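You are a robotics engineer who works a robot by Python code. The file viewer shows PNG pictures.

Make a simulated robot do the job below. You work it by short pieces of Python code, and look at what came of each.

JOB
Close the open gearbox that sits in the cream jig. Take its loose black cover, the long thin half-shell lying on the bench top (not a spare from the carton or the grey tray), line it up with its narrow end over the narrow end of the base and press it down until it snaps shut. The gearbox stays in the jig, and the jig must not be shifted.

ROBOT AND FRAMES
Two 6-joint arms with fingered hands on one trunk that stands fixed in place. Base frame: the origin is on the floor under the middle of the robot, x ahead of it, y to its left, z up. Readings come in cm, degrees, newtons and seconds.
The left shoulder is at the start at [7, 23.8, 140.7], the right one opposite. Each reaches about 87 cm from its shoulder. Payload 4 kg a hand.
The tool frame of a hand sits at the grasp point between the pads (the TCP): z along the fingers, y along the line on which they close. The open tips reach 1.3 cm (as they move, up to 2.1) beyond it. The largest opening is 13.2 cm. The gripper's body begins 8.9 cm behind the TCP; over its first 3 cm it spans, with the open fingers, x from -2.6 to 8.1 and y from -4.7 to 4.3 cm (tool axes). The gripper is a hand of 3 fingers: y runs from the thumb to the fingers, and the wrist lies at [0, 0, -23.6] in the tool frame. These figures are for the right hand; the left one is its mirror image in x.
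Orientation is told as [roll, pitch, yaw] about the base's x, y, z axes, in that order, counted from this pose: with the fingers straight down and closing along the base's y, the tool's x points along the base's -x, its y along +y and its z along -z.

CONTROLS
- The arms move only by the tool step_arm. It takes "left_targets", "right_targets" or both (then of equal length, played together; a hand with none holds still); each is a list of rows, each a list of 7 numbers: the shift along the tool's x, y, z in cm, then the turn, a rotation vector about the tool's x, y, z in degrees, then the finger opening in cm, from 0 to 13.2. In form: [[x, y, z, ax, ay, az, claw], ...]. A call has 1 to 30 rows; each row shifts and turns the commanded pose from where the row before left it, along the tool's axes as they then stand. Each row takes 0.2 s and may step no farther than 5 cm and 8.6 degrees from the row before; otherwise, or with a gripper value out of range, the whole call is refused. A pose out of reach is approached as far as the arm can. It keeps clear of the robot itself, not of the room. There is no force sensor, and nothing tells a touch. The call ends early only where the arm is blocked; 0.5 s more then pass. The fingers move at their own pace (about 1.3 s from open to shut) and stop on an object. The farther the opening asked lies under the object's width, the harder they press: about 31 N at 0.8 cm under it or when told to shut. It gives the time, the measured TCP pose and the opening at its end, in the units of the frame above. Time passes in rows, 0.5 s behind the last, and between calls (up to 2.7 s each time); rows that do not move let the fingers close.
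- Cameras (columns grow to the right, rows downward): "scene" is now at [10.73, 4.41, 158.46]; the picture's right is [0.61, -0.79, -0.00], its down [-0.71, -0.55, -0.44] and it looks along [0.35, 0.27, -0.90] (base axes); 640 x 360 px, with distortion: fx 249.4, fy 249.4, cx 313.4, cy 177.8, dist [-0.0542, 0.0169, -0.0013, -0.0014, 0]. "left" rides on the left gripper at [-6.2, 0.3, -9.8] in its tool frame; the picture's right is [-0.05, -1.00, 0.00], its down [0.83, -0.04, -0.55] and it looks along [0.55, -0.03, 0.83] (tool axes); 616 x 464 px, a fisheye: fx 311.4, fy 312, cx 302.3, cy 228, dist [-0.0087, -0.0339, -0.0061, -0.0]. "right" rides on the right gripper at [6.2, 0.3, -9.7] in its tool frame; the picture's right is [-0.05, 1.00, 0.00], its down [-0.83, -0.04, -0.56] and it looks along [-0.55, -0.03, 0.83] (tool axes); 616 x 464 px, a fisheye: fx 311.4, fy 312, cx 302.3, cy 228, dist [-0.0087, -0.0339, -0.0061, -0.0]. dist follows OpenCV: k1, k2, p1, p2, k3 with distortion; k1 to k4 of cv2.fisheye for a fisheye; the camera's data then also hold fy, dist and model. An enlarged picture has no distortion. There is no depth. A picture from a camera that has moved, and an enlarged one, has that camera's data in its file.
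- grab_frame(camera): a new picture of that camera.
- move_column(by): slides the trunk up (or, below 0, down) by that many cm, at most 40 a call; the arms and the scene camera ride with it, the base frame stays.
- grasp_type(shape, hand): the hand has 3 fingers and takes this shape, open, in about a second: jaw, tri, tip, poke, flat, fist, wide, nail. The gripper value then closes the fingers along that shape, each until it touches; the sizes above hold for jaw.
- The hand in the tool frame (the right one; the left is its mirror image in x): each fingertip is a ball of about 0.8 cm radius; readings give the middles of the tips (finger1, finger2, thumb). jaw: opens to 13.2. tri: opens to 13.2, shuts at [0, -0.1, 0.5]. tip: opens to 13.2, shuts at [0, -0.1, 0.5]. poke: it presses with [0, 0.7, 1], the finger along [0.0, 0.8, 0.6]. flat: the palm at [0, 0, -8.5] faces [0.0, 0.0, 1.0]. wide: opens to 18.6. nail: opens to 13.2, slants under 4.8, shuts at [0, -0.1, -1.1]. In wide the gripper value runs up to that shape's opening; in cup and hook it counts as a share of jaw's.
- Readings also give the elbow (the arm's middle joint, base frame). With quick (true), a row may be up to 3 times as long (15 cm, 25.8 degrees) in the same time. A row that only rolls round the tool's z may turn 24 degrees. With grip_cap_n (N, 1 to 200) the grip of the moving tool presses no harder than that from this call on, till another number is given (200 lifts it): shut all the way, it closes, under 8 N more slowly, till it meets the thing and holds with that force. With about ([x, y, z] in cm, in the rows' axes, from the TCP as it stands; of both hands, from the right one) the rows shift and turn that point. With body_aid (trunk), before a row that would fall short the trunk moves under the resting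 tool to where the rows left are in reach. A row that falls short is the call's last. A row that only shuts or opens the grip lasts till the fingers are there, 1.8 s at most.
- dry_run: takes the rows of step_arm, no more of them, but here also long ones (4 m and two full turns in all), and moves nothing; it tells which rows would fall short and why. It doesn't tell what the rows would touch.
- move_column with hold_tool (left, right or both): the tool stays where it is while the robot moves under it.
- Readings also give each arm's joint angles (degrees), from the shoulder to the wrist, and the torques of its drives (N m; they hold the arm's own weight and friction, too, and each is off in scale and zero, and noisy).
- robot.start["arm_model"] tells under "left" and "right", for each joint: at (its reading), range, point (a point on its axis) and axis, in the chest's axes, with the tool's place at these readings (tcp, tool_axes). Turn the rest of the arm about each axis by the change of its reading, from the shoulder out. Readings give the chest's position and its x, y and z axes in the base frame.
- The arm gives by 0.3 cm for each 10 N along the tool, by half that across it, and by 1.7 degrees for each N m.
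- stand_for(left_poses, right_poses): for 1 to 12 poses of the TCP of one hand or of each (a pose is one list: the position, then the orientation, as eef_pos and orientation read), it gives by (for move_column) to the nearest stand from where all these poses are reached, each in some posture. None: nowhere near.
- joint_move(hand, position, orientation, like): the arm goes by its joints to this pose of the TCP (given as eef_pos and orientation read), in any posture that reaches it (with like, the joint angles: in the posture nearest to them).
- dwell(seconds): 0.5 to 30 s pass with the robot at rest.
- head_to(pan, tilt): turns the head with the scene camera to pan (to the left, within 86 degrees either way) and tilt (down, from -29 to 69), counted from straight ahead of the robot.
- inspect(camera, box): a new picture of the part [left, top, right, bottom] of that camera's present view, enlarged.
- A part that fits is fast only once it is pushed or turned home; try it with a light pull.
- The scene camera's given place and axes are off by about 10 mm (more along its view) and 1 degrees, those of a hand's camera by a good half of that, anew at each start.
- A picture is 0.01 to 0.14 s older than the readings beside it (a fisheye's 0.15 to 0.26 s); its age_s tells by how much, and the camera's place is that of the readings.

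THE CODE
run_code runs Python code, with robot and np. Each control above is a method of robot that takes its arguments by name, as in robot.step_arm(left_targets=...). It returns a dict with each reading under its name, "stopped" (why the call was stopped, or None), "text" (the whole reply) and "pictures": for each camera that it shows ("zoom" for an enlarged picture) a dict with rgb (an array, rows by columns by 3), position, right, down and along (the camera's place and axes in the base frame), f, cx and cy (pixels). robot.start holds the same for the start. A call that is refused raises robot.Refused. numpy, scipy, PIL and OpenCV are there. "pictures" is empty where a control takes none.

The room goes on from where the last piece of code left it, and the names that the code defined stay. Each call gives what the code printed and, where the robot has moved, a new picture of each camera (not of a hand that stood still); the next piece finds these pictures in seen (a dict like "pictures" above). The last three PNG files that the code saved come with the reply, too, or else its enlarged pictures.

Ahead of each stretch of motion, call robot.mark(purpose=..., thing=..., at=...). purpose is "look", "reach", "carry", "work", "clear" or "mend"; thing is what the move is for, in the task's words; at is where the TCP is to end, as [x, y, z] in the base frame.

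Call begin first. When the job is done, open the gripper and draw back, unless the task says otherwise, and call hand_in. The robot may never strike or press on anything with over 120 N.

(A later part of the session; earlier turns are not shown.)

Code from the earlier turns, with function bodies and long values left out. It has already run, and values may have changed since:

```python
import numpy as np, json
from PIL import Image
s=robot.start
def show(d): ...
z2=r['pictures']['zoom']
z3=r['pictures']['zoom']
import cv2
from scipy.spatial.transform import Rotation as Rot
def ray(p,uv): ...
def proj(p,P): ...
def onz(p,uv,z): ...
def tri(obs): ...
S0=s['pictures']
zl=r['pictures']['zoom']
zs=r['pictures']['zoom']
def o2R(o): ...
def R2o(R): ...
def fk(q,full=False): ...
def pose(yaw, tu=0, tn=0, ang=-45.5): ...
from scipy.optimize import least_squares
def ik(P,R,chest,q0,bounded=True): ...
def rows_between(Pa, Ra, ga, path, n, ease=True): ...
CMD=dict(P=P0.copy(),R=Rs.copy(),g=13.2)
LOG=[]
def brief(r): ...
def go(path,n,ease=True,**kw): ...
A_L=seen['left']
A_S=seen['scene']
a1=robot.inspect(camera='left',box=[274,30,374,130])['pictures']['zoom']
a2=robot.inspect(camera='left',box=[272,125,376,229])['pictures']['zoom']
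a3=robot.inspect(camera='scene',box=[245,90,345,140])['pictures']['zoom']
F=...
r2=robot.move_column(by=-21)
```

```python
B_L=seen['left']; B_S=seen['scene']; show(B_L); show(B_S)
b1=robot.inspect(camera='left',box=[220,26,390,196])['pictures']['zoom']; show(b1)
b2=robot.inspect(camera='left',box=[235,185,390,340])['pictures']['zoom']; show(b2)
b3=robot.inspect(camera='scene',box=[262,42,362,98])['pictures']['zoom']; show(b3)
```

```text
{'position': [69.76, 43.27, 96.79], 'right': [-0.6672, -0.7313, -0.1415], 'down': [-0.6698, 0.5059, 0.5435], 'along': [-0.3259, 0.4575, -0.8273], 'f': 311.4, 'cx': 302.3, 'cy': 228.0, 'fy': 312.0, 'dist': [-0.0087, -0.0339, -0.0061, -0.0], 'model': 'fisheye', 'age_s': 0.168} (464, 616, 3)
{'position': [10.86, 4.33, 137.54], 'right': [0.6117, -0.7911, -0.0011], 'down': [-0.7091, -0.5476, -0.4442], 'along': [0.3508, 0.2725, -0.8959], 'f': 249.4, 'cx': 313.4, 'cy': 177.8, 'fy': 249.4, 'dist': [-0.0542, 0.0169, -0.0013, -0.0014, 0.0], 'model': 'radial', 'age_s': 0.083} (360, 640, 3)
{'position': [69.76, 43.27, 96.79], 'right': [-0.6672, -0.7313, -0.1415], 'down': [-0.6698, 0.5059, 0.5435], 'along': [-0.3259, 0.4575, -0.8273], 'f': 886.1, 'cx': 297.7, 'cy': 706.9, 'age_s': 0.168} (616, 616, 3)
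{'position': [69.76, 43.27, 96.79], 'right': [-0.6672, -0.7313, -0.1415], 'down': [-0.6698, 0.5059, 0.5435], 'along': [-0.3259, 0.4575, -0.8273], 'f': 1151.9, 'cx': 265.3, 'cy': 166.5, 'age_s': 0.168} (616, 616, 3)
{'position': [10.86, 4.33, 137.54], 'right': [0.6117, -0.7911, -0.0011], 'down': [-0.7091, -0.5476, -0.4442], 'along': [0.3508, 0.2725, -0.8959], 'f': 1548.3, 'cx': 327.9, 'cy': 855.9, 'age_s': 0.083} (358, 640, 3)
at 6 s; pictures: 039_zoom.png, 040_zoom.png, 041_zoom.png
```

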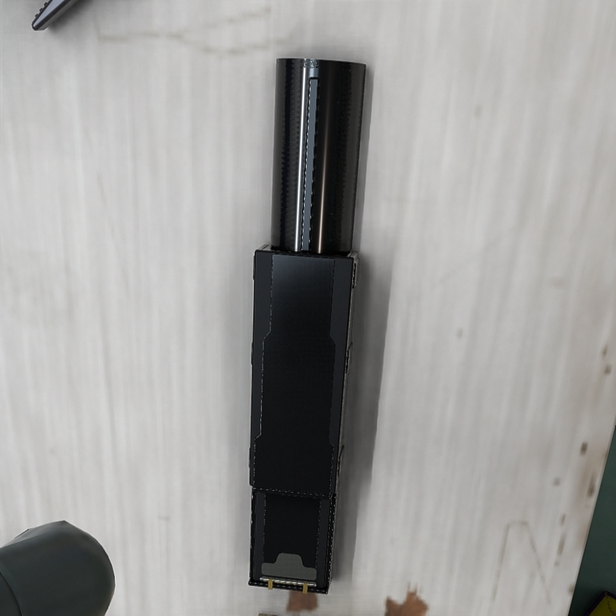

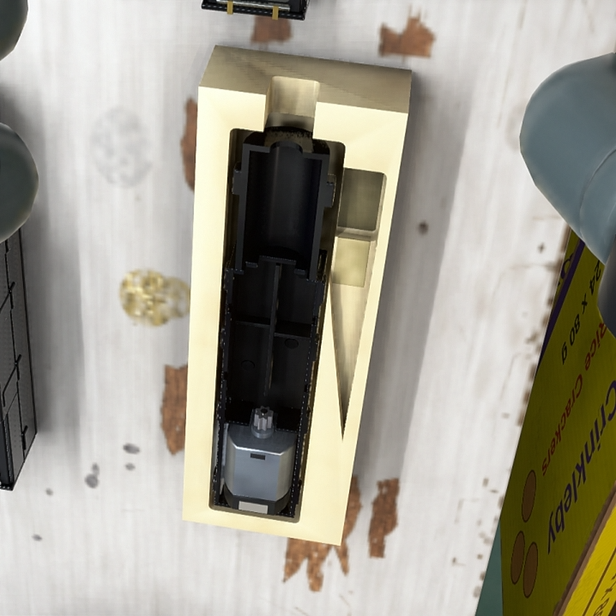

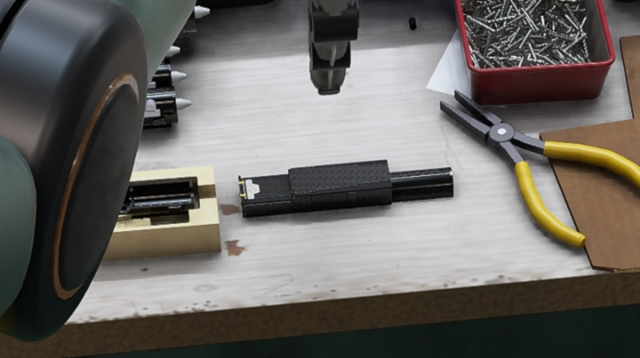

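```python
def corr(p,x):
    # x: 6 params (shift in camera axes cm, rotvec in camera axes deg)
    R=np.array([p['right'],p['down'],p['along']],float).T
    U,_,Vt=np.linalg.svd(R); R=U@Vt
    q=dict(p); q['position']=np.array(p['position'])+R@x[:3]
    R2=R@Rot.from_rotvec(np.radians(x[3:6])).as_matrix()
    q['right'],q['down'],q['along']=R2.T
    return q
def tips_world(r):
    R=o2R(r['left_orientation']); return np.array(r['left_eef_pos'])+np.array(r['left_fingertips'])@R.T
print('tips pred B',proj(B_L,tips_world(r2)),'start',proj(S0['left'],tips_world(s)))
print('tips pred scene',proj(b3,tips_world(r2)))
from PIL import ImageDraw
def up(p,box,k=4,pts=[],name='t.png',gamma=1.0,grid=None):
    im=p['rgb']
    if gamma!=1: im=(255*(im/255.)**gamma).astype(np.uint8)
    I=Image.fromarray(im).crop(box).resize(((box[2]-box[0])*k,(box[3]-box[1])*k),Image.BICUBIC)
    d=ImageDraw.Draw(I)
    if grid:
        for x in range((box[0]//grid+1)*grid,box[2],grid):
            d.line([((x+.5-box[0])*k,0),((x+.5-box[0])*k,8)],fill='red'); d.text(((x+.5-box[0])*k+2,8),str(x),fill='red')
        for y in range((box[1]//grid+1)*grid,box[3],grid):
            d.line([(0,(y+.5-box[1])*k),(8,(y+.5-box[1])*k)],fill='red'); d.text((10,(y+.5-box[1])*k-5),str(y),fill='red')
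    for q in pts:
        x,y=(q[0]+.5-box[0])*k,(q[1]+.5-box[1])*k
        if len(q)>2: rr=q[2]*k; d.ellipse([x-rr,y-rr,x+rr,y+rr],outline='lime')
        d.line([x-4,y,x+4,y],fill='red'); d.line([x,y-4,x,y+4],fill='red')
    if name: I.save(name)
    return I
T=tips_world(r2); uv=proj(B_L,T); rad=311*0.8/np.linalg.norm(T-B_L['position'],axis=1)
up(B_L,(160,140,460,290),4,np.c_[uv,rad],'t1.png',0.7,20)
T=tips_world(s); uv=proj(S0['left'],T); rad=311*0.8/np.linalg.norm(T-S0['left']['position'],axis=1)
up(S0['left'],(90,140,520,290),3,np.c_[uv,rad],'t2.png',0.7,20)
```

```text
tips pred B [[210.5666282  184.96415352]
 [217.65816428 238.6893295 ]
 [394.39795932 222.41657268]] start [[123.92564119 189.2861902 ]
 [136.43895076 236.26936124]
 [470.17312576 229.17731605]]
tips pred scene [[321.45195209 -19.10128511]
 [274.359717   -15.90856626]
 [313.99928919  93.77578185]]
at 6 s; pictures: t1.png, t2.png
```

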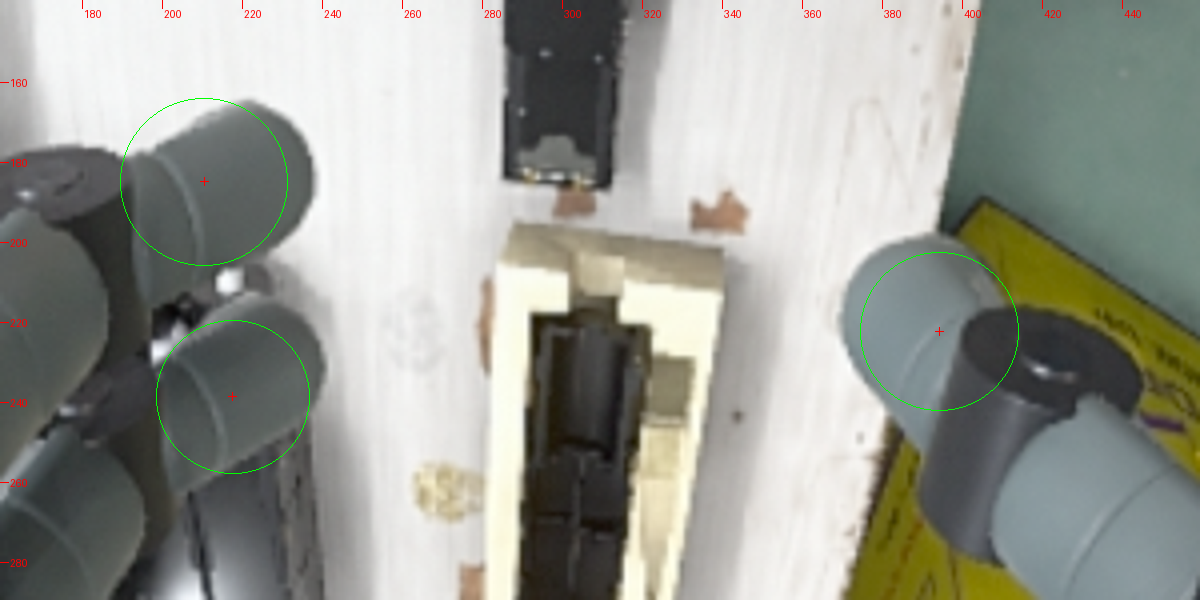

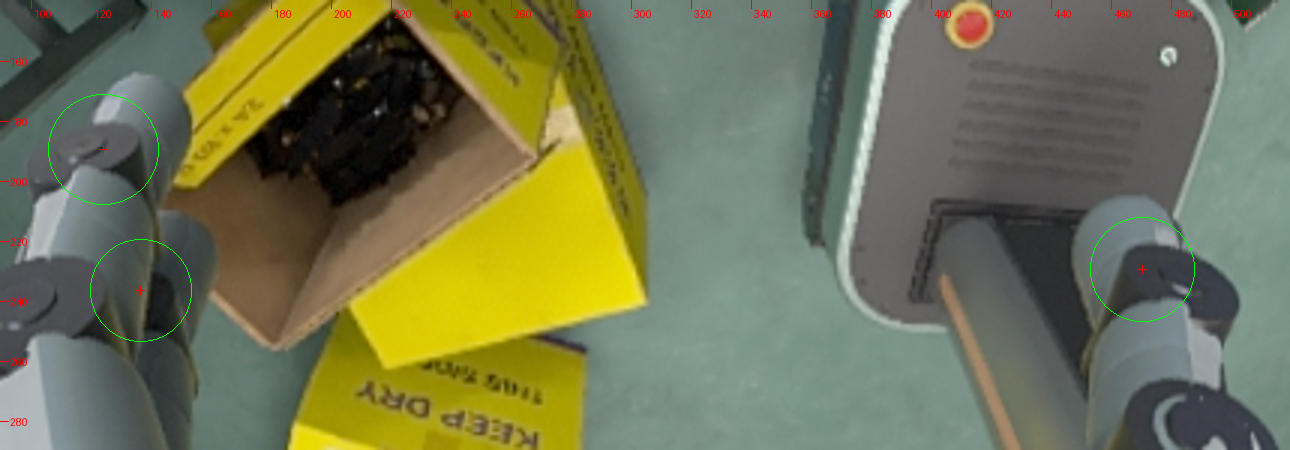

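```python
OB={
'jigFL':[('L',zl,(370,160)),('L',a2,(200,566)),('L',b2,(184,520)),('S',z2,(77,127)),('S',a3,(128,156))],
'jigNL':[('L',zl,(456,264)),('L',a2,(358,586)),('L',b2,(341,545)),('S',z2,(79,243)),('S',a3,(129,209))],
'jigFR':[('L',a2,(240,71)),('L',b2,(199,87)),('S',z2,(535,87)),('S',b3,(213,165)),('S',a3,(342,137))],
'jigNR':[('L',a2,(428,90)),('L',b2,(408,112)),('S',z2,(546,203)),('S',b3,(219,223)),('S',a3,(348,191))],
'jigFRb':[('L',a2,(249,49)),('L',b2,(217,45))],
'jigNRb':[('L',a2,(431,68)),('L',b2,(411,70)),('S',z2,(549,243)),('S',b3,(221,250))],
'stain':[('L',a2,(439,236)),('L',b2,(423,227)),('S',z2,(412,279)),('S',b3,(146,269)),('L',zl,(583,110))],
'spot':[('L',zl,(364,134)),('L',a2,(143,513)),('L',b2,(131,449))],
'spot3':[('L',zl,(358,149)),('L',a2,(140,535)),('L',b2,(130,466))],
'spot4':[('L',zl,(327,141)),('L',a2,(99,557)),('L',b2,(92,482))],
'spot5':[('L',zl,(293,123)),('L',a2,(54,573)),('L',b2,(49,492))],
'motordot':[('L',zl,(434,107)),('L',a2,(279,474)),('L',b2,(258,457)),('S',z2,(191,156))],
'pin1':[('L',a1,(262,581)),('L',b1,(270,584)),('S',z3,(149,169))],
'pin2':[('L',a1,(295,582)),('L',b1,(305,587)),('S',z3,(151,194))],
'plier':[('L',a1,(87,69)),('L',b1,(36,27)),('S',z3,(511,8)),('S',b3,(442,104))],
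'edgespot':[('L',a1,(551,441)),('L',b1,(583,448))],
'edgespot2':[('L',a1,(610,182)),('L',b1,(606,149))],
'fish':[('L',zl,(141,420)),('S',zs,(220,130))],
'gear':[('L',zl,(253,478)),('S',zs,(246,196))],
}
def bundle(OB,extra=None,verbose=True):
    names=list(OB); cams=[]
    for n in names:
        for c,p,uv in OB[n]:
            key=(c,tuple(np.round(p['position'],0)))
            if key not in cams: cams.append(key)
    X0=np.array([tri([(p,uv) for c,p,uv in OB[n]])[0] for n in names])
    def f(x):
        xc={'L':x[:6],'S':x[6:12]}; xv=x[12:12+6*len(cams)].reshape(-1,6); X=x[12+6*len(cams):].reshape(-1,3)
        res=[x[:3]/0.35,x[3:6]/0.4,x[6:9]/[0.7,0.7,1.0],x[9:12]/0.7,(xv/[.05,.05,.05,.06,.06,.06]).ravel()]
        cache={}
        for i,n in enumerate(names):
            for c,p,uv in OB[n]:
                if id(p) not in cache:
                    j=cams.index((c,tuple(np.round(p['position'],0)))); cache[id(p)]=corr(p,xc[c]+xv[j])
                sig=1.5 if p['f']<2500 else 2.5
                res.append((proj(cache[id(p)],X[i])-uv)/sig)
        if extra: res.append(extra(xc,dict(zip(names,X))))
        return np.concatenate(res)
    o=least_squares(f,np.r_[np.zeros(12+6*len(cams)),X0.ravel()],loss='soft_l1')
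    x=o.x; X=dict(zip(names,x[12+6*len(cams):].reshape(-1,3)))
    cov=np.linalg.inv(o.jac.T@o.jac); sd=np.sqrt(np.diag(cov))
    if verbose:
        print('L',np.round(x[:6],2),np.round(sd[:6],2),'\nS',np.round(x[6:12],2),np.round(sd[6:12],2),'cost',o.cost)
        k=12+6*len(cams)
        for i,n in enumerate(names):
            m=2*len(OB[n]); print(n,np.round(X[n],2),np.round(sd[12+6*len(cams)+3*i:][:3],2),np.round(o.fun[k:k+m],1)); k+=m
    return x[:6],x[6:12],X
def ex(xc,X):
    t=np.array([X[n][2] for n in ('jigFRb','jigNRb','stain','spot','spot3','spot4','spot5','edgespot','edgespot2','fish')])
    j=np.array([X[n][2] for n in ('jigFL','jigNL','jigFR','jigNR')])
    return np.r_[(t-t.mean())/0.03,(j-j.mean())/0.03]
xL,xS,X=bundle(OB,ex)
```

```text
L [-0.15 -0.31 -0.89  0.01  0.05 -0.23] [0.21 0.45 0.55 0.15 0.25 0.3 ] 
S [ 0.22  0.22  0.66 -0.34 -0.33 -0.18] [0.47 0.57 0.65 0.32 0.28 0.32] cost 53.66078555421655
jigFL [54.41 64.65 75.89] [0.36 0.26 0.69] [ 0.3 -0.3  0.2  0.2 -0.2 -0.4 -0.8  0.1 -0.  -0.1]
jigNL [51.15 61.48 75.89] [0.35 0.25 0.69] [ 0.2 -0.4 -0.5  0.5  0.3 -0.3 -0.3  0.1  0.4  0.7]
jigFR [64.36 54.43 75.89] [0.31 0.23 0.69] [ 0.5  0.2 -0.4 -0.3 -0.5  0.1  0.  -0.2  0.3  0. ]
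jigNR [61.1  51.24 75.88] [0.29 0.22 0.69] [ 0.3  0.2 -0.2  0.2  0.2 -0.3  0.4 -0.1  0.3 -0.1]
jigFRb [64.34 54.42 73.9 ] [0.31 0.23 0.69] [ 1.  -0.1 -0.9  0.2]
jigNRb [61.08 51.26 73.91] [0.29 0.22 0.69] [-0.5  0.1  0.  -0.   0.   0.5  0.3  0.9]
stain [57.45 53.76 73.91] [0.31 0.22 0.69] [ 0.3 -0.1 -0.3 -0.3  0.  -0.2 -0.6 -0.   0.1  0.1]
spot [56.08 65.82 73.9 ] [0.37 0.27 0.69] [-0.  -0.2 -0.1  0.1  0.2 -0.1]
spot3 [55.58 66.4  73.91] [0.37 0.27 0.69] [ 0.  -0.   0.  -0.1 -0.   0.1]
spot4 [55.76 67.94 73.9 ] [0.38 0.27 0.69] [ 0.1 -0.3  0.2  0.3 -0.  -0. ]
spot5 [56.21 69.47 73.9 ] [0.39 0.28 0.69] [-0.1 -0.2 -0.1  0.1  0.3 -0. ]
motordot [55.57 60.56 76.57] [0.35 0.26 0.7 ] [-1.6  5.1  0.5 -0.9 -0.4  0.3  1.7 -1.3]
pin1 [65.1  53.01 74.97] [0.31 0.23 0.7 ] [ 0.1 -0.3  0.   0.1 -0.5 -0.1]
pin2 [64.41 52.3  74.94] [0.3  0.23 0.7 ] [-0.   0.3  0.  -0.2  0.3 -0. ]
plier [77.76 48.25 74.45] [0.3  0.24 0.72] [-0.   0.4  0.  -0.5 -0.4  0.4 -0.2 -0.3]
edgespot [62.58 44.44 73.91] [0.26 0.2  0.69] [-0.5  0.3  0.4 -0.3]
edgespot2 [67.74 40.56 73.9 ] [0.26 0.2  0.69] [-31.8  -5.4   1.5   1.7]
fish [43.11 88.51 73.91] [0.5  0.4  0.69] [ 0.1  0.  -0.  -0.3]
gear [39.99 81.96 74.64] [0.48 0.56 0.82] [-0.2  0.   0.1  0.2]
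at 6 s; pictures: none, as the robot has not moved
```

```python
OB.pop('edgespot2'); OB['motordot']=OB['motordot'][1:]
TIPS=[(B_L,tips_world(r2),np.array([(221,182.5),(225.5,231),(389,217.5)])),(S0['left'],tips_world(s),np.array([(137.5,180),(147.5,225),(465,222.5)]))]
def ex(xc,X):
    t=np.array([X[n][2] for n in ('jigFRb','jigNRb','stain','spot','spot3','spot4','spot5','edgespot','fish')])
    j=np.array([X[n][2] for n in ('jigFL','jigNL','jigFR','jigNR')])
    e=[(t-t.mean())/0.03,(j-j.mean())/0.03]
    for p,T,uv in TIPS: e.append(((proj(corr(p,xc['L']),T)-uv)/2.).ravel())
    return np.concatenate(e)
xL,xS,X=bundle(OB,ex)
for p,T,uv in TIPS: print(np.round(proj(corr(p,xL),T)-uv,1))
pc=corr(B_L,xL); T=tips_world(r2); uv=proj(pc,T); rad=311*0.8/np.linalg.norm(T-pc['position'],axis=1)
up(B_L,(160,140,460,290),4,np.c_[uv,rad],'t1.png',0.7,20)
pc=corr(b3,xS); uv=proj(pc,T); rad=b3['f']*0.8/((T-pc['position'])@pc['along'])
up(b3,(250,0,400,130),5,np.c_[uv,rad],'t2.png',0.7,20)
```

```text
L [-0.17  0.31 -0.97  0.04  0.24 -0.55] [0.08 0.06 0.14 0.14 0.2  0.18] 
S [ 0.18  0.48  0.12 -0.24 -0.46 -0.52] [0.45 0.59 0.35 0.33 0.26 0.22] cost 14.417670467226658
jigFL [53.88 64.85 76.19] [0.14 0.14 0.19] [ 0.2 -0.   0.2  0.1 -0.2 -0.4 -0.7 -0.   0.1 -0.2]
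jigNL [50.63 61.66 76.19] [0.14 0.13 0.19] [-0.1 -0.2 -0.4  0.4  0.3 -0.2 -0.2 -0.   0.4  0.7]
jigFR [63.91 54.69 76.19] [0.1  0.13 0.19] [ 0.3  0.1 -0.3 -0.2 -0.5  0.1 -0.  -0.1  0.3  0. ]
jigNR [60.67 51.47 76.18] [0.09 0.12 0.19] [ 0.2  0.1 -0.1  0.3  0.2 -0.3  0.4 -0.   0.3 -0.1]
jigFRb [63.9  54.67 74.2 ] [0.1  0.13 0.2 ] [ 0.8 -0.2 -0.8  0.3]
jigNRb [60.65 51.48 74.21] [0.1  0.12 0.19] [-0.6 -0.1  0.1  0.2  0.1  0.4  0.4  0.8]
stain [57.   53.96 74.21] [0.11 0.12 0.19] [ 0.3 -0.3 -0.2 -0.2  0.2 -0.3 -0.5 -0.1 -0.4  0.4]
spot [55.56 66.03 74.21] [0.15 0.15 0.19] [-0.2 -0.1 -0.1  0.   0.2 -0. ]
spot3 [55.05 66.6  74.21] [0.15 0.15 0.19] [-0.1  0.1  0.1 -0.2 -0.   0.1]
spot4 [55.22 68.16 74.2 ] [0.16 0.16 0.19] [ 0.  -0.3  0.2  0.2 -0.1 -0. ]
spot5 [55.67 69.69 74.2 ] [0.16 0.16 0.19] [-0.1 -0.1 -0.1  0.   0.2  0. ]
motordot [54.98 60.88 76.7 ] [0.13 0.14 0.2 ] [ 0.3  0.3 -0.3 -0.2  0.2  0. ]
pin1 [64.67 53.27 75.26] [0.1  0.13 0.22] [-0.1 -0.4  0.1  0.1 -0.5 -0.1]
pin2 [63.98 52.55 75.23] [0.1  0.13 0.22] [-0.2  0.2  0.1 -0.1  0.3  0. ]
plier [77.39 48.57 74.79] [0.11 0.14 0.25] [-0.3  0.2  0.4 -0.3 -0.3  0.2 -0.2 -0.4]
edgespot [62.2  44.66 74.21] [0.08 0.11 0.2 ] [-0.6  0.1  0.5 -0.1]
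fish [42.39 88.7  74.21] [0.23 0.27 0.2 ] [ 0.2  0.  -0.  -0.4]
gear [39.3  82.11 74.94] [0.22 0.48 0.48] [-0.1  0.   0.   0.2]
[[-0.4 -2.8]
 [ 0.1 -0.7]
 [ 1.3 -1. ]]
[[ 0.   3. ]
 [ 0.1  2.9]
 [-3.2  1.6]]
at 6 s; pictures: t1.png, t2.png
```

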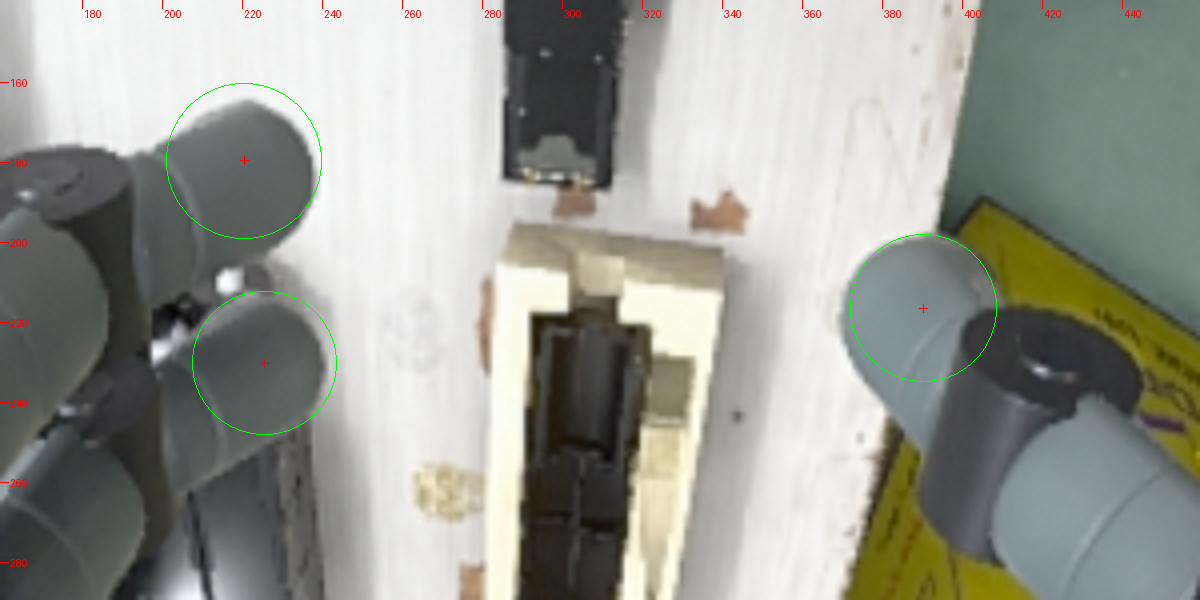

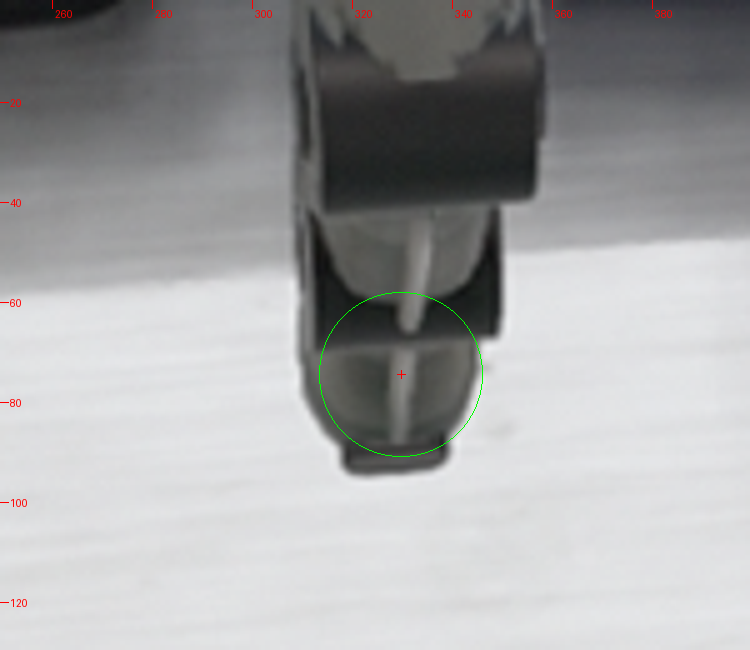

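```python
def zoom(cam,box): return robot.inspect(camera=cam,box=list(box))['pictures']['zoom']
c1=zoom('left',(255,26,357,128)); c2=zoom('left',(252,96,354,198))
c3=zoom('left',(258,188,360,290)); c4=zoom('left',(252,236,354,338))
c5=zoom('scene',(285,55,345,89))
I=Image.new('RGB',(1400,1232))
I.paste(up(c1,(130,0,480,616),2,name=None,gamma=0.5),(0,0)); I.paste(up(c2,(130,0,480,616),2,name=None,gamma=0.5),(700,0)); I.save('t1.png')
I=Image.new('RGB',(1600,1232))
I.paste(up(c3,(110,0,510,616),2,name=None,gamma=0.5),(0,0)); I.paste(up(c4,(110,0,510,616),2,name=None,gamma=0.5),(800,0)); I.save('t2.png')
up(c5,(0,60,640,320),2,name='t3.png',gamma=0.5,grid=20)
```

```text
at 6 s; pictures: t1.png, t2.png, t3.png
```

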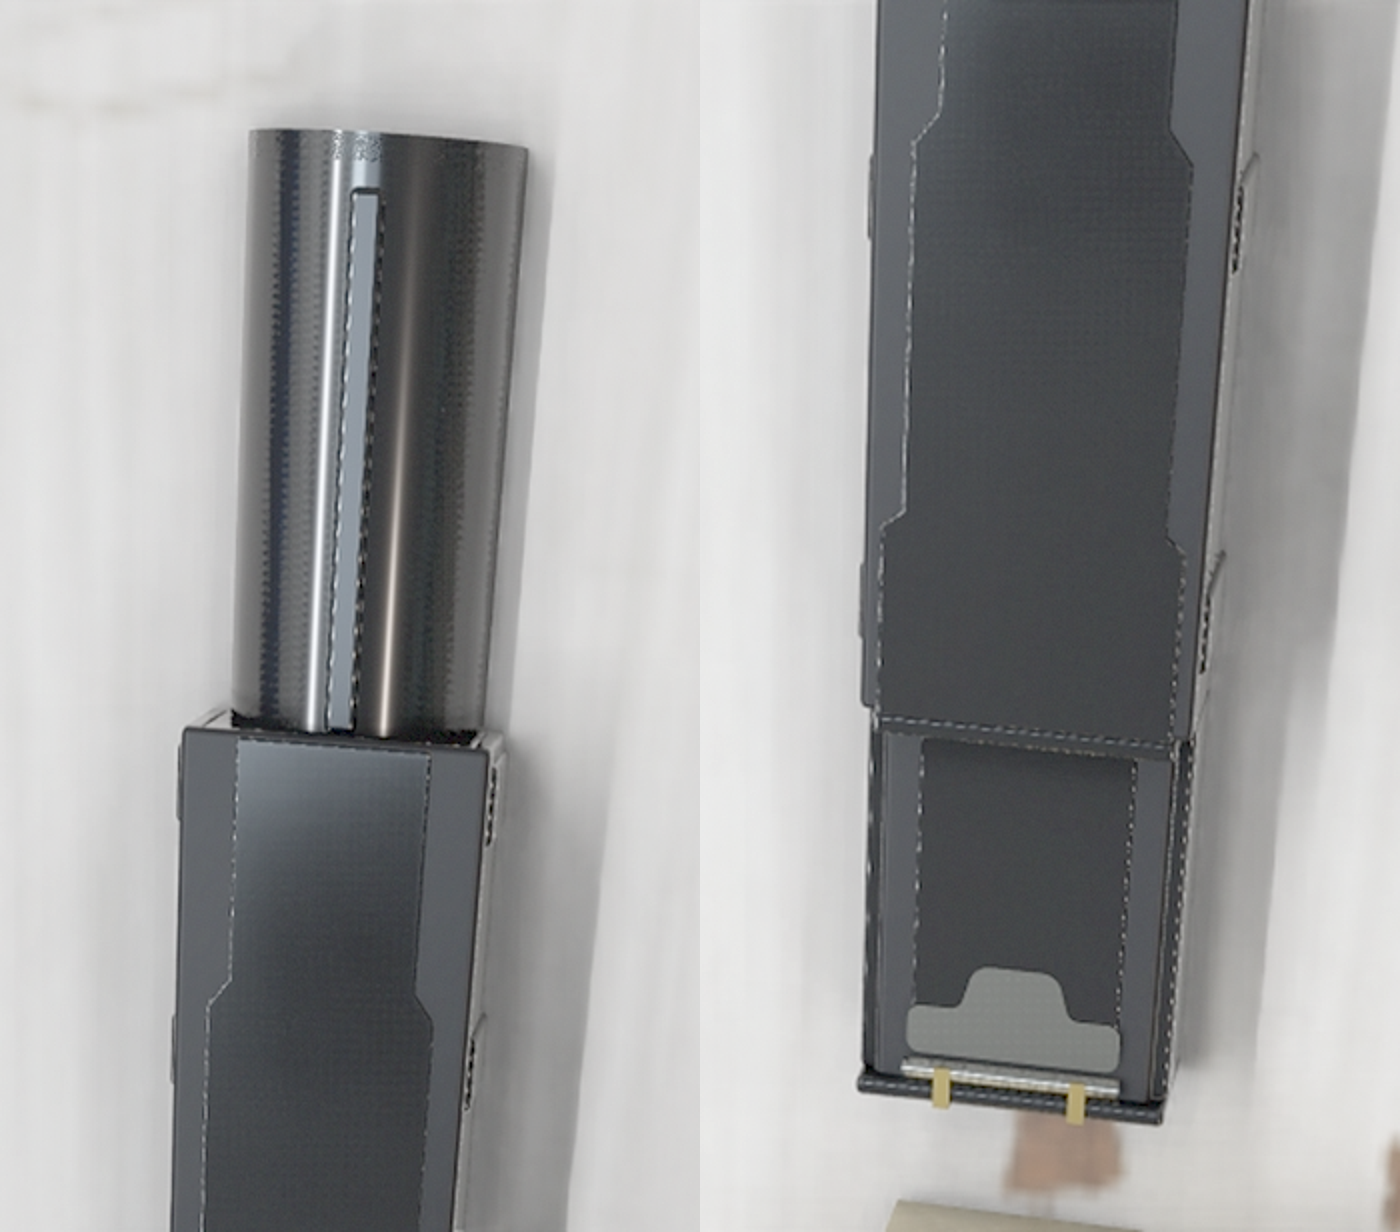

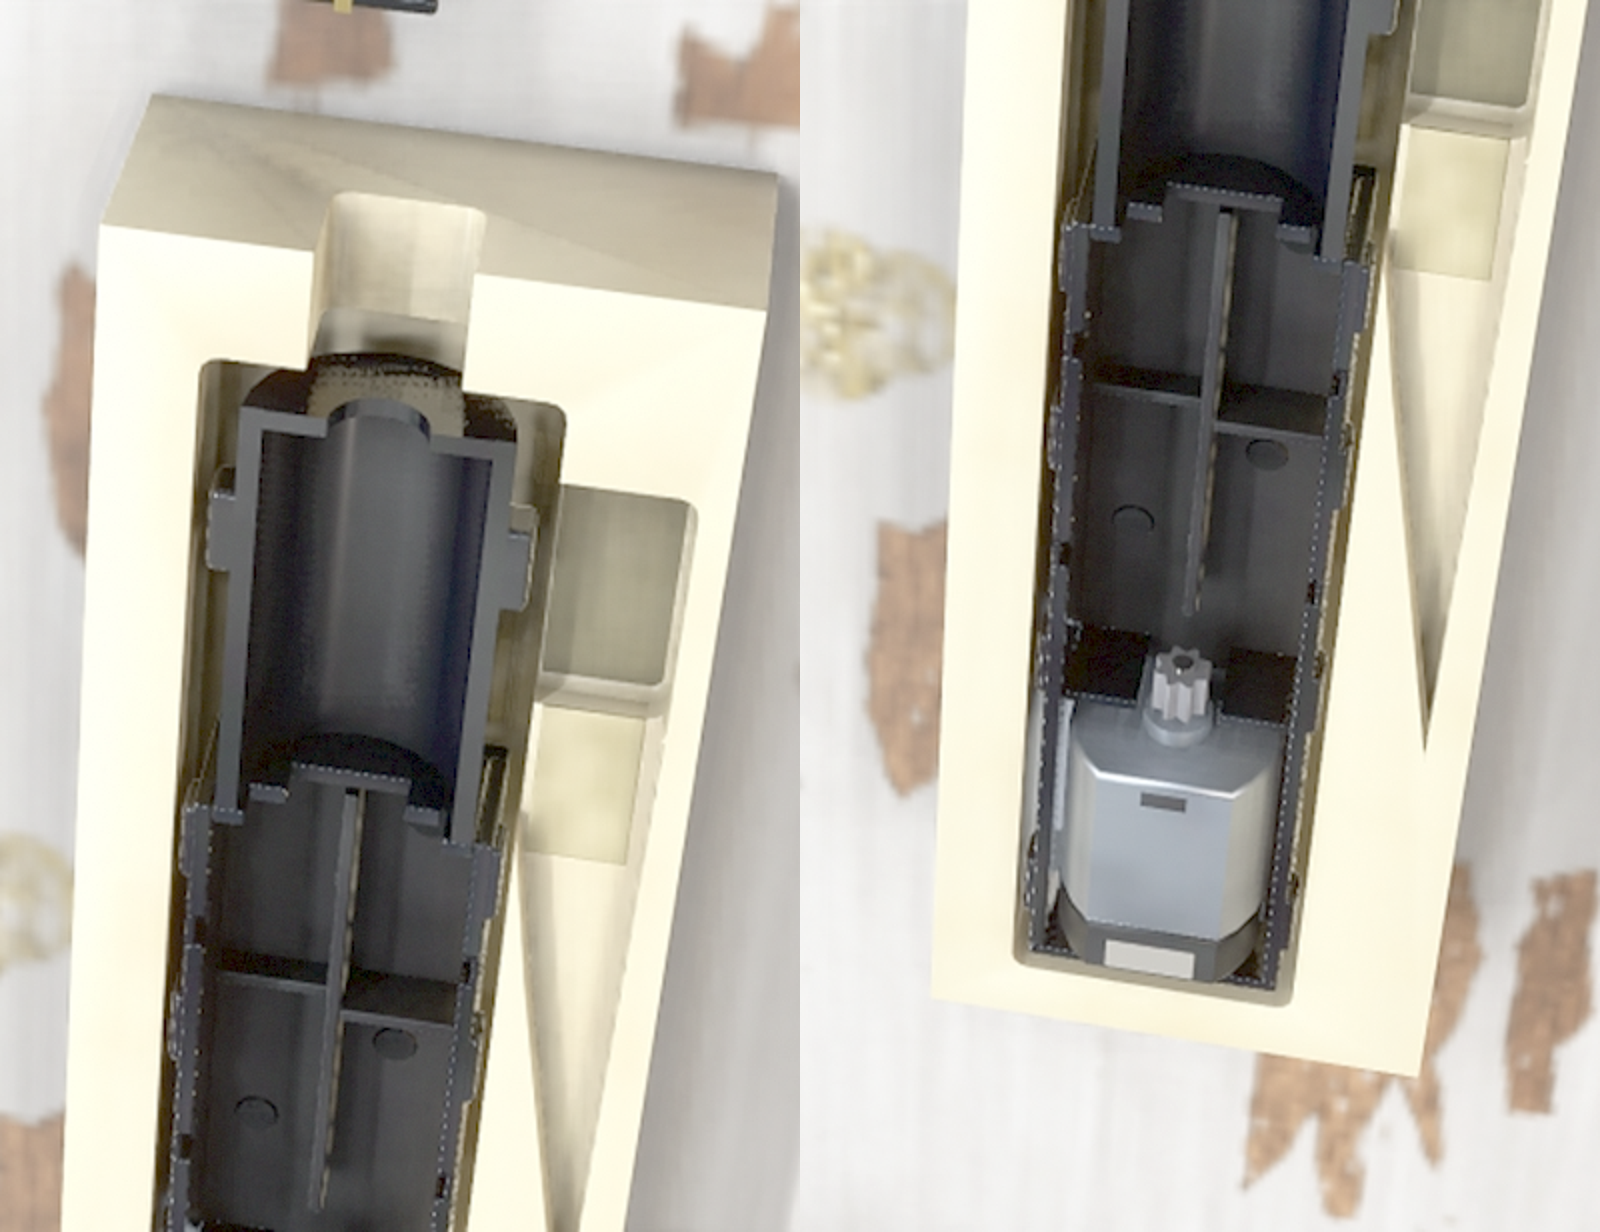

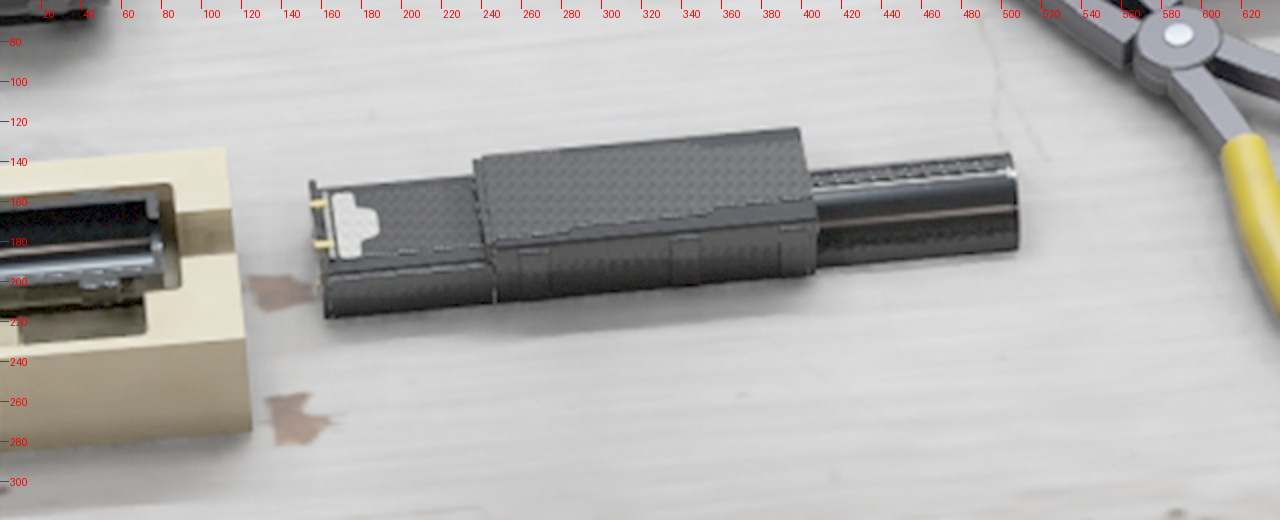

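```python
ANG=-45.4
U=np.array([np.cos(np.radians(ANG)),np.sin(np.radians(ANG)),0]); N=np.cross([0,0,1],U); BM=np.array([U,N,[0,0,1]])
O=np.mean([X[k] for k in ('jigFL','jigNL','jigFR','jigNR')],axis=0); O[2]=74.2
def toB(P): return (np.array(P)-O)@BM.T
def frB(p): return O+np.array(p)@BM
L=lambda p:corr(p,xL); S=lambda p:corr(p,xS)
def t(n,*o):
    a,b=tri(o); print(n,np.round(toB(a),2),b)
print('O',O,[np.round(toB(X[k]),2) for k in ('jigFL','jigNL','jigFR','jigNR','pin1','pin2','motordot')])
t('boxtop far',(L(c1),(221.5,364)),(S(c5),(399,124)))
t('boxtop near',(L(c1),(373.5,374)),(S(c5),(407.5,169)))
t('boxbot near',(L(c1),(381.5,367.5)),(S(c5),(407,196)))
t('tip near',(L(c1),(394.5,74)),(S(c5),(509,184.5)))
t('wide far',(L(c2),(209,545)),(S(c5),(155.5,150.5)))
t('wide near',(L(c2),(360.5,561.5)),(S(c5),(161.5,196)))
t('step far',(L(c2),(212,353)),(S(c5),(237,139.5)))
print('tip',np.round(toB(onz(L(c1),[(255,65),(394.5,74)],74.2)),2))
print('wide bottom',np.round(toB(onz(S(c5),(162.5,219),74.2)),2))
t('base tip far',(L(c3),(230.5,203)),(S(c5),(79,160)),(L(a2),(275,127)))
t('base tip near',(L(c3),(367.5,222)),(L(a2),(357,136)))
for z in (75.8,76.0,76.2,76.4):
    print(z,'tip',np.round(toB(onz(L(c3),[(230.5,203),(367.5,222)],z))[:,:2],2).tolist(),'sh',np.round(toB(onz(L(c3),[(203,403),(360,424.5)],z))[:,:2],2).tolist(),'wide',np.round(toB(onz(L(c4),[(225.5,475),(348,494)],z))[:,:2],2).tolist())
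def ortho(p,z,ur,nr,k=80,gamma=0.5,lines=True):
    uu,nn=np.meshgrid(np.arange(ur[0],ur[1],1/k),np.arange(nr[1],nr[0],-1/k))
    P=frB(np.c_[uu.ravel(),nn.ravel(),np.full(uu.size,z)])
    uv=proj(p,P).astype(np.float32)
    im=cv2.remap(p['rgb'],uv[:,0].reshape(uu.shape),uv[:,1].reshape(uu.shape),cv2.INTER_CUBIC)
    I=Image.fromarray((255*(im/255.)**gamma).astype(np.uint8)); d=ImageDraw.Draw(I)
    for a in range(int(np.ceil(ur[0])),int(np.floor(ur[1]))+1):
        d.text(((a-ur[0])*k+2,2),str(a),fill='red')
        for b in range(int(np.ceil(nr[0])),int(np.floor(nr[1]))+1):
            x,y=(a-ur[0])*k,(nr[1]-b)*k; d.line([x-3,y,x+3,y],fill='red'); d.line([x,y-3,x,y+3],fill='red')
    for b in range(int(np.ceil(nr[0])),int(np.floor(nr[1]))+1): d.text((2,(nr[1]-b)*k),str(b),fill='red')
    return I
def stack(ims,name):
    I=Image.new('RGB',(max(i.width for i in ims),sum(i.height for i in ims))); y=0
    for i in ims: I.paste(i,(0,y)); y+=i.height
    I.save(name)
stack([ortho(p,2.0,(-7.5,7.5),(-2,2.2),100) for p in (L(a2),L(b2),S(z2))],'t1.png')
```

```text
O [57.2721286  58.16765798 74.2       ] [array([-7.14,  2.28,  1.99]), array([-7.15, -2.28,  1.99]), array([7.14, 2.29, 1.99]), array([ 7.15, -2.29,  1.98]), array([8.68, 1.83, 1.06]), array([8.71, 0.84, 1.03]), array([-3.54,  0.27,  2.5 ])]
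boxtop far [17.01  2.53  1.19] [0. 0.]
boxtop near [17.04  0.29  1.22] [0.02 0.02]
boxbot near [17.03  0.26  0.12] [0. 0.]
tip near [20.64  0.45  0.09] [0.01 0.01]
wide far [8.52 2.43 1.03] [0.04 0.04]
wide near [8.55 0.18 1.04] [0.03 0.03]
step far [11.4   2.49  1.11] [0.02 0.02]
tip [[20.65  2.41  0.  ]
 [20.66  0.45  0.  ]]
wide bottom [8.56 0.25 0.  ]
base tip far [5.85 1.29 1.91] [0.14 0.08 0.11]
base tip near [ 6.15 -0.7   2.63] [0.03 0.03]
75.8 tip [[5.5, 1.28], [5.49, -0.7]] sh [[1.8, 1.52], [1.81, -0.92]] wide [[-6.88, 1.45], [-6.87, -0.86]]
76.0 tip [[5.63, 1.26], [5.62, -0.7]] sh [[1.96, 1.49], [1.97, -0.93]] wide [[-6.64, 1.43], [-6.63, -0.86]]
76.2 tip [[5.76, 1.23], [5.74, -0.71]] sh [[2.12, 1.46], [2.13, -0.93]] wide [[-6.4, 1.4], [-6.39, -0.87]]
76.4 tip [[5.89, 1.21], [5.87, -0.72]] sh [[2.29, 1.44], [2.3, -0.94]] wide [[-6.16, 1.37], [-6.14, -0.88]]
at 6 s; pictures: t1.png
```

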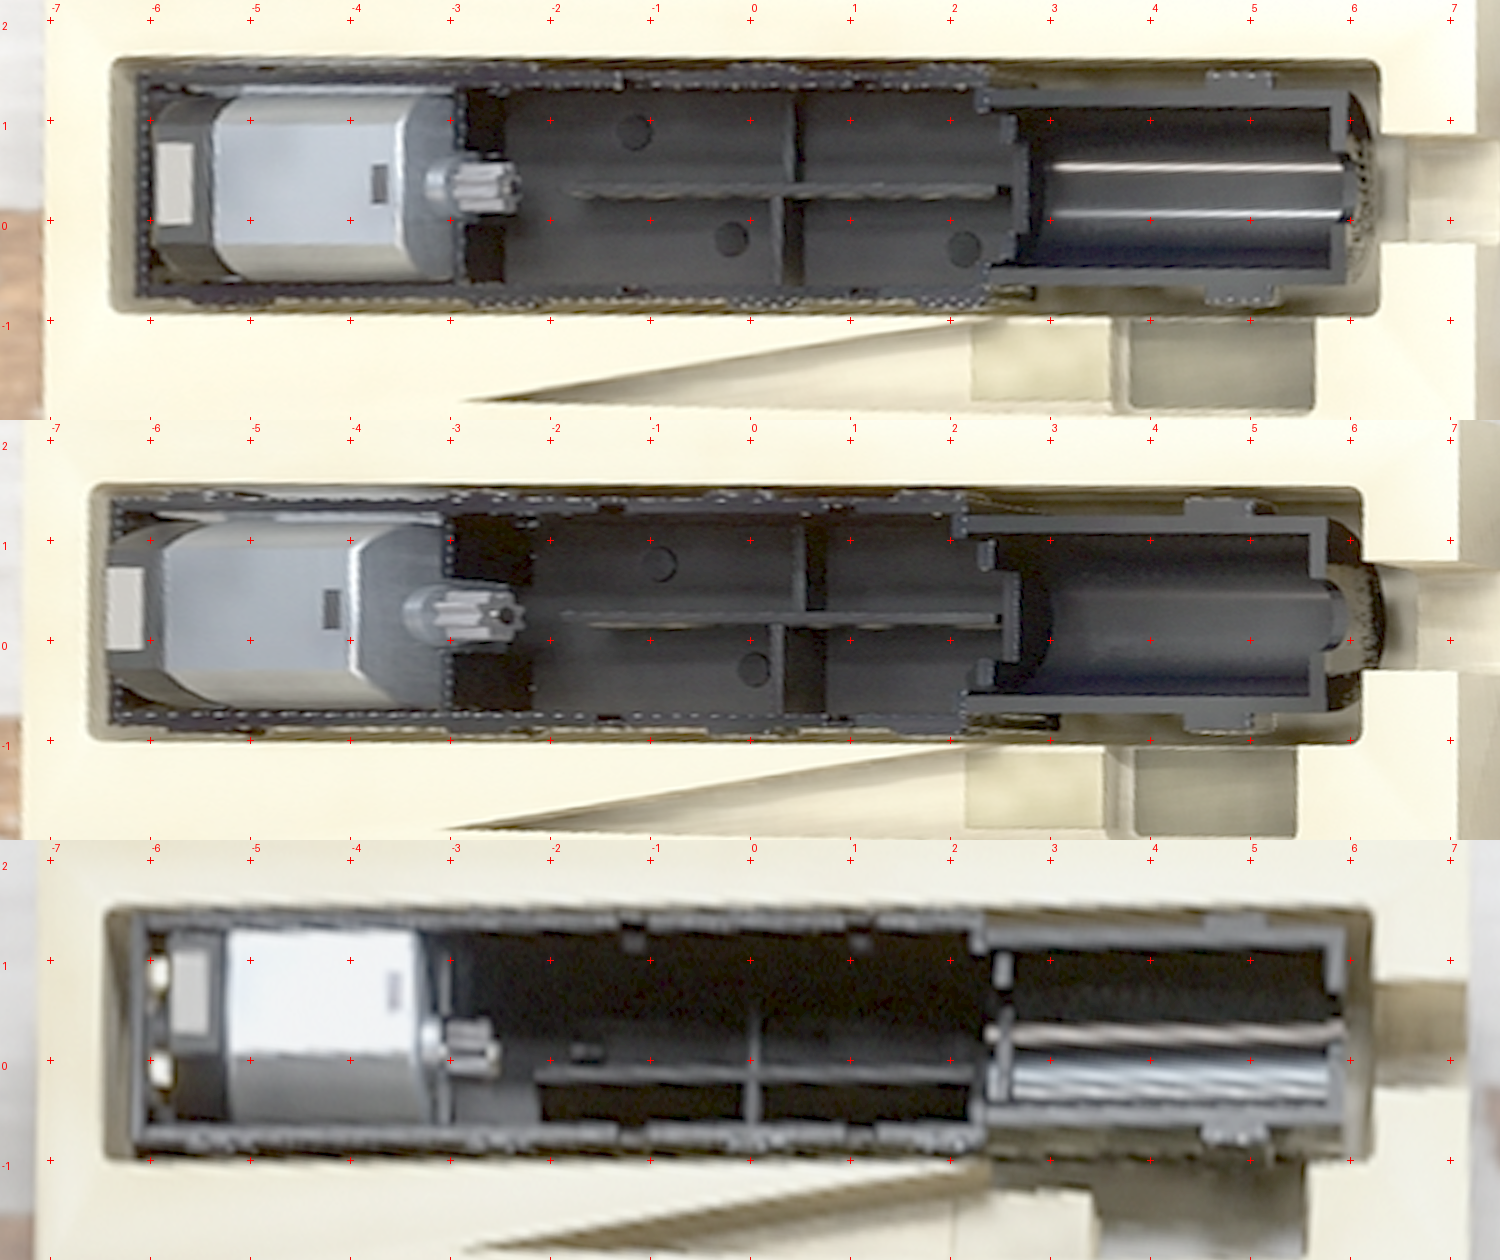

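```python
ch=np.array(r2['chest position']); print(ch,r2['chest axes'])
Rc=np.array(r2['chest axes']).T
p,R=fk(r2['left_joint angles']); print('fk check',ch+Rc@p,r2['left_eef_pos'])
CANG=-44.8
def grasp_pose(ug,tu,tn,hthumb=0.95):
    R=pose(CANG,tu,tn,CANG)
    c=frB([ug,1.305+(ug-8.53)*0.0103,0])
    th=np.array([0,-0.08-1.93,0.44]); mid=np.array([0,-0.08,0.47])
    P=c-R@mid
    P[2]=74.2+hthumb-(R@th)[2]
    return P,R
for dz in (-9,-12,-15,-18):
  for ug in (13.2,14.0):
    out=[]
    for tu,tn in [(5,0),(6,0),(7,0),(8,0),(9,0),(6,3),(7,3)]:
        P,R=grasp_pose(ug,tu,tn)
        q,e=ik(P,R,ch+[0,0,dz],[60,25,0,40,0,-100,25.],False)
        q2,e2=ik(P+BM.T@np.array([-14.72,-1.1,3.5]),R,ch+[0,0,dz],[60,25,0,40,0,-100,25.],False)
        out.append(f"{tu},{tn}: el {q[3]:.0f} e {e:.1f} wr {q2[5]:.0f}")
    print(dz-21,ug,' | '.join(out))
```

```text
[3.0000e-01 8.0000e-02 1.1973e+02] [[1.0, 0.0, -0.0027], [0.0, 1.0, -0.0007], [0.0027, 0.0007, 1.0]]
fk check [65.89939427 48.49727662 87.28598414] [66.06, 48.51, 87.13]
-30 13.2 5,0: el 11 e 0.7 wr -102 | 6,0: el 11 e 0.5 wr -102 | 7,0: el 11 e 0.2 wr -101 | 8,0: el 16 e 0.0 wr -101 | 9,0: el 24 e 0.0 wr -101 | 6,3: el 11 e 0.2 wr -100 | 7,3: el 19 e 0.0 wr -100
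-30 14.0 5,0: el 11 e 0.9 wr -102 | 6,0: el 11 e 0.7 wr -102 | 7,0: el 11 e 0.4 wr -101 | 8,0: el 11 e 0.2 wr -101 | 9,0: el 18 e 0.0 wr -101 | 6,3: el 11 e 0.3 wr -100 | 7,3: el 11 e 0.1 wr -100
-33 13.2 5,0: el 11 e 0.4 wr -106 | 6,0: el 11 e 0.1 wr -105 | 7,0: el 19 e 0.0 wr -105 | 8,0: el 26 e 0.0 wr -105 | 9,0: el 30 e 0.0 wr -104 | 6,3: el 21 e 0.0 wr -104 | 7,3: el 27 e 0.0 wr -104
-33 14.0 5,0: el 11 e 0.6 wr -106 | 6,0: el 11 e 0.3 wr -105 | 7,0: el 11 e 0.1 wr -105 | 8,0: el 20 e 0.0 wr -105 | 9,0: el 26 e 0.0 wr -104 | 6,3: el 11 e 0.0 wr -104 | 7,3: el 22 e 0.0 wr -104
-36 13.2 5,0: el 11 e 0.2 wr -109 | 6,0: el 17 e 0.0 wr -109 | 7,0: el 25 e 0.0 wr -109 | 8,0: el 30 e 0.0 wr -108 | 9,0: el 33 e 0.0 wr -108 | 6,3: el 26 e 0.0 wr -108 | 7,3: el 31 e 0.0 wr -107
-36 14.0 5,0: el 11 e 0.4 wr -109 | 6,0: el 11 e 0.1 wr -109 | 7,0: el 19 e 0.0 wr -109 | 8,0: el 26 e 0.0 wr -108 | 9,0: el 30 e 0.0 wr -108 | 6,3: el 21 e 0.0 wr -108 | 7,3: el 27 e 0.0 wr -107
-39 13.2 5,0: el 11 e 0.1 wr -112 | 6,0: el 22 e 0.0 wr -112 | 7,0: el 27 e 0.0 wr -112 | 8,0: el 32 e 0.0 wr -112 | 9,0: el 35 e 0.0 wr -111 | 6,3: el 29 e 0.0 wr -111 | 7,3: el 33 e 0.0 wr -111
-39 14.0 5,0: el 11 e 0.3 wr -112 | 6,0: el 11 e 0.0 wr -112 | 7,0: el 23 e 0.0 wr -112 | 8,0: el 28 e 0.0 wr -112 | 9,0: el 32 e 0.0 wr -111 | 6,3: el 25 e 0.0 wr -111 | 7,3: el 29 e 0.0 wr -111
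at 6 s; pictures: none, as the robot has not moved
```

```python
q,e=ik(np.array(r2['left_eef_pos']),o2R(r2['left_orientation']),ch+[0,0,-16],r2['left_joint angles'],False); print(np.round(q),e)
q,e=ik(np.array(r2['left_eef_pos'])+[0,0,-6],o2R(r2['left_orientation']),ch+[0,0,-16],r2['left_joint angles'],False); print(np.round(q),e)
B_R=seen['right']
print(tri([(S0['right'],(186,131)),(B_R,(143,167))]),tri([(S0['right'],(356,250)),(B_R,(370,308))]),tri([(S0['right'],(218,130)),(B_R,(199,152))]))
print(tri([(S0['right'],(188,105)),(B_R,(159,122))]),tri([(S0['right'],(376,205)),(B_R,(390,241))]))
Pg,Rg=grasp_pose(13.4,7,0); print(Pg,R2o(Rg))
print(robot.stand_for(left_poses=[list(Pg)+list(R2o(Rg))])['text'])
```

```text
[  73.   23.    0.   44.    4. -111.   24.] 2.3180457647254396e-12
[  66.   24.    0.   46.    6. -106.   26.] 4.50022170749431e-09
(array([ 52.08301437, -49.30110564,  37.43276032]), array([0.14, 0.14])) (array([ 87.65186301, -11.65198516,  35.08274779]), array([0.12, 0.12])) (array([ 61.05938427, -51.4020253 ,   5.71856573]), array([0.08, 0.08]))
(array([ 50.38441169, -57.81601186,  11.86049999]), array([0.1, 0.1])) (array([88.71308209, -1.2960671 ,  9.85291964]), array([0.07, 0.07]))
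[67.66147954 49.59373872 75.83167769] [  7.    0.  -44.8]
by: None
at 6 s; pictures: scene
```

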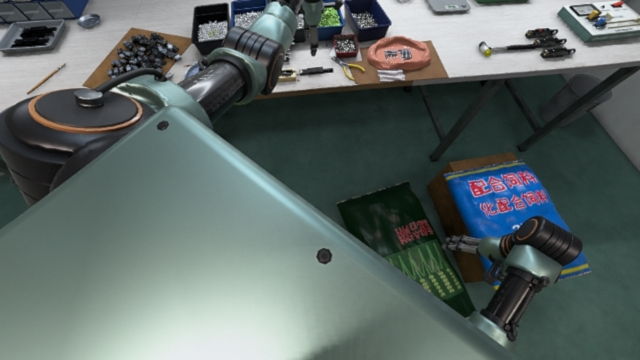

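```python
for dz in (12,16,19):
  for tu in (6,7,8,9,10,11):
    P,R=grasp_pose(13.4,tu,0)
    rows=rows_between(CMD['P'],CMD['R'],5.5,[(P+[0,0,dz],R,4.0)],6)
    print(dz,tu,robot.dry_run(left_targets=rows)['text'][:260].replace('\n',' | '))
```

```text
12 6 every row is in reach | left fingertips at the last pose, as now bent (base frame): [[70.9, 51.2, 87.8], [69.2, 52.9, 87.8], [65.0, 47.0, 87.1]]
12 7 every row is in reach | left fingertips at the last pose, as now bent (base frame): [[70.9, 51.2, 87.9], [69.2, 52.9, 87.9], [65.0, 47.0, 87.1]]
12 8 every row is in reach | left fingertips at the last pose, as now bent (base frame): [[70.9, 51.2, 88.0], [69.2, 52.9, 88.0], [65.0, 47.0, 87.1]]
12 9 every row is in reach | left fingertips at the last pose, as now bent (base frame): [[70.9, 51.2, 88.1], [69.2, 52.9, 88.1], [65.0, 47.0, 87.1]]
12 10 every row is in reach | left fingertips at the last pose, as now bent (base frame): [[70.9, 51.2, 88.2], [69.2, 52.9, 88.2], [65.0, 47.0, 87.0]]
12 11 every row is in reach | left fingertips at the last pose, as now bent (base frame): [[70.9, 51.2, 88.3], [69.2, 52.9, 88.3], [65.0, 47.0, 87.0]]
16 6 every row is in reach | left fingertips at the last pose, as now bent (base frame): [[70.9, 51.2, 91.8], [69.2, 52.9, 91.8], [65.0, 47.0, 91.1]]
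16 7 every row is in reach | left fingertips at the last pose, as now bent (base frame): [[70.9, 51.2, 91.9], [69.2, 52.9, 91.9], [65.0, 47.0, 91.1]]
16 8 every row is in reach | left fingertips at the last pose, as now bent (base frame): [[70.9, 51.2, 92.0], [69.2, 52.9, 92.0], [65.0, 47.0, 91.1]]
16 9 every row is in reach | left fingertips at the last pose, as now bent (base frame): [[70.9, 51.2, 92.1], [69.2, 52.9, 92.1], [65.0, 47.0, 91.1]]
16 10 every row is in reach | left fingertips at the last pose, as now bent (base frame): [[70.9, 51.2, 92.2], [69.2, 52.9, 92.2], [65.0, 47.0, 91.0]]
16 11 every row is in reach | left fingertips at the last pose, as now bent (base frame): [[70.9, 51.2, 92.3], [69.2, 52.9, 92.3], [65.0, 47.0, 91.0]]
19 6 every row is in reach | left fingertips at the last pose, as now bent (base frame): [[70.9, 51.2, 94.8], [69.2, 52.9, 94.8], [65.0, 47.0, 94.1]]
19 7 every row is in reach | left fingertips at the last pose, as now bent (base frame): [[70.9, 51.2, 94.9], [69.2, 52.9, 94.9], [65.0, 47.0, 94.1]]
19 8 every row is in reach | left fingertips at the last pose, as now bent (base frame): [[70.9, 51.2, 95.0], [69.2, 52.9, 95.0], [65.0, 47.0, 94.1]]
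19 9 every row is in reach | left fingertips at the last pose, as now bent (base frame): [[70.9, 51.2, 95.1], [69.2, 52.9, 95.1], [65.0, 47.0, 94.1]]
19 10 every row is in reach | left fingertips at the last pose, as now bent (base frame): [[70.9, 51.2, 95.2], [69.2, 52.9, 95.2], [65.0, 47.0, 94.0]]
19 11 every row is in reach | left fingertips at the last pose, as now bent (base frame): [[70.9, 51.2, 95.3], [69.2, 52.9, 95.3], [65.0, 47.0, 94.0]]
at 6 s; pictures: scene
```

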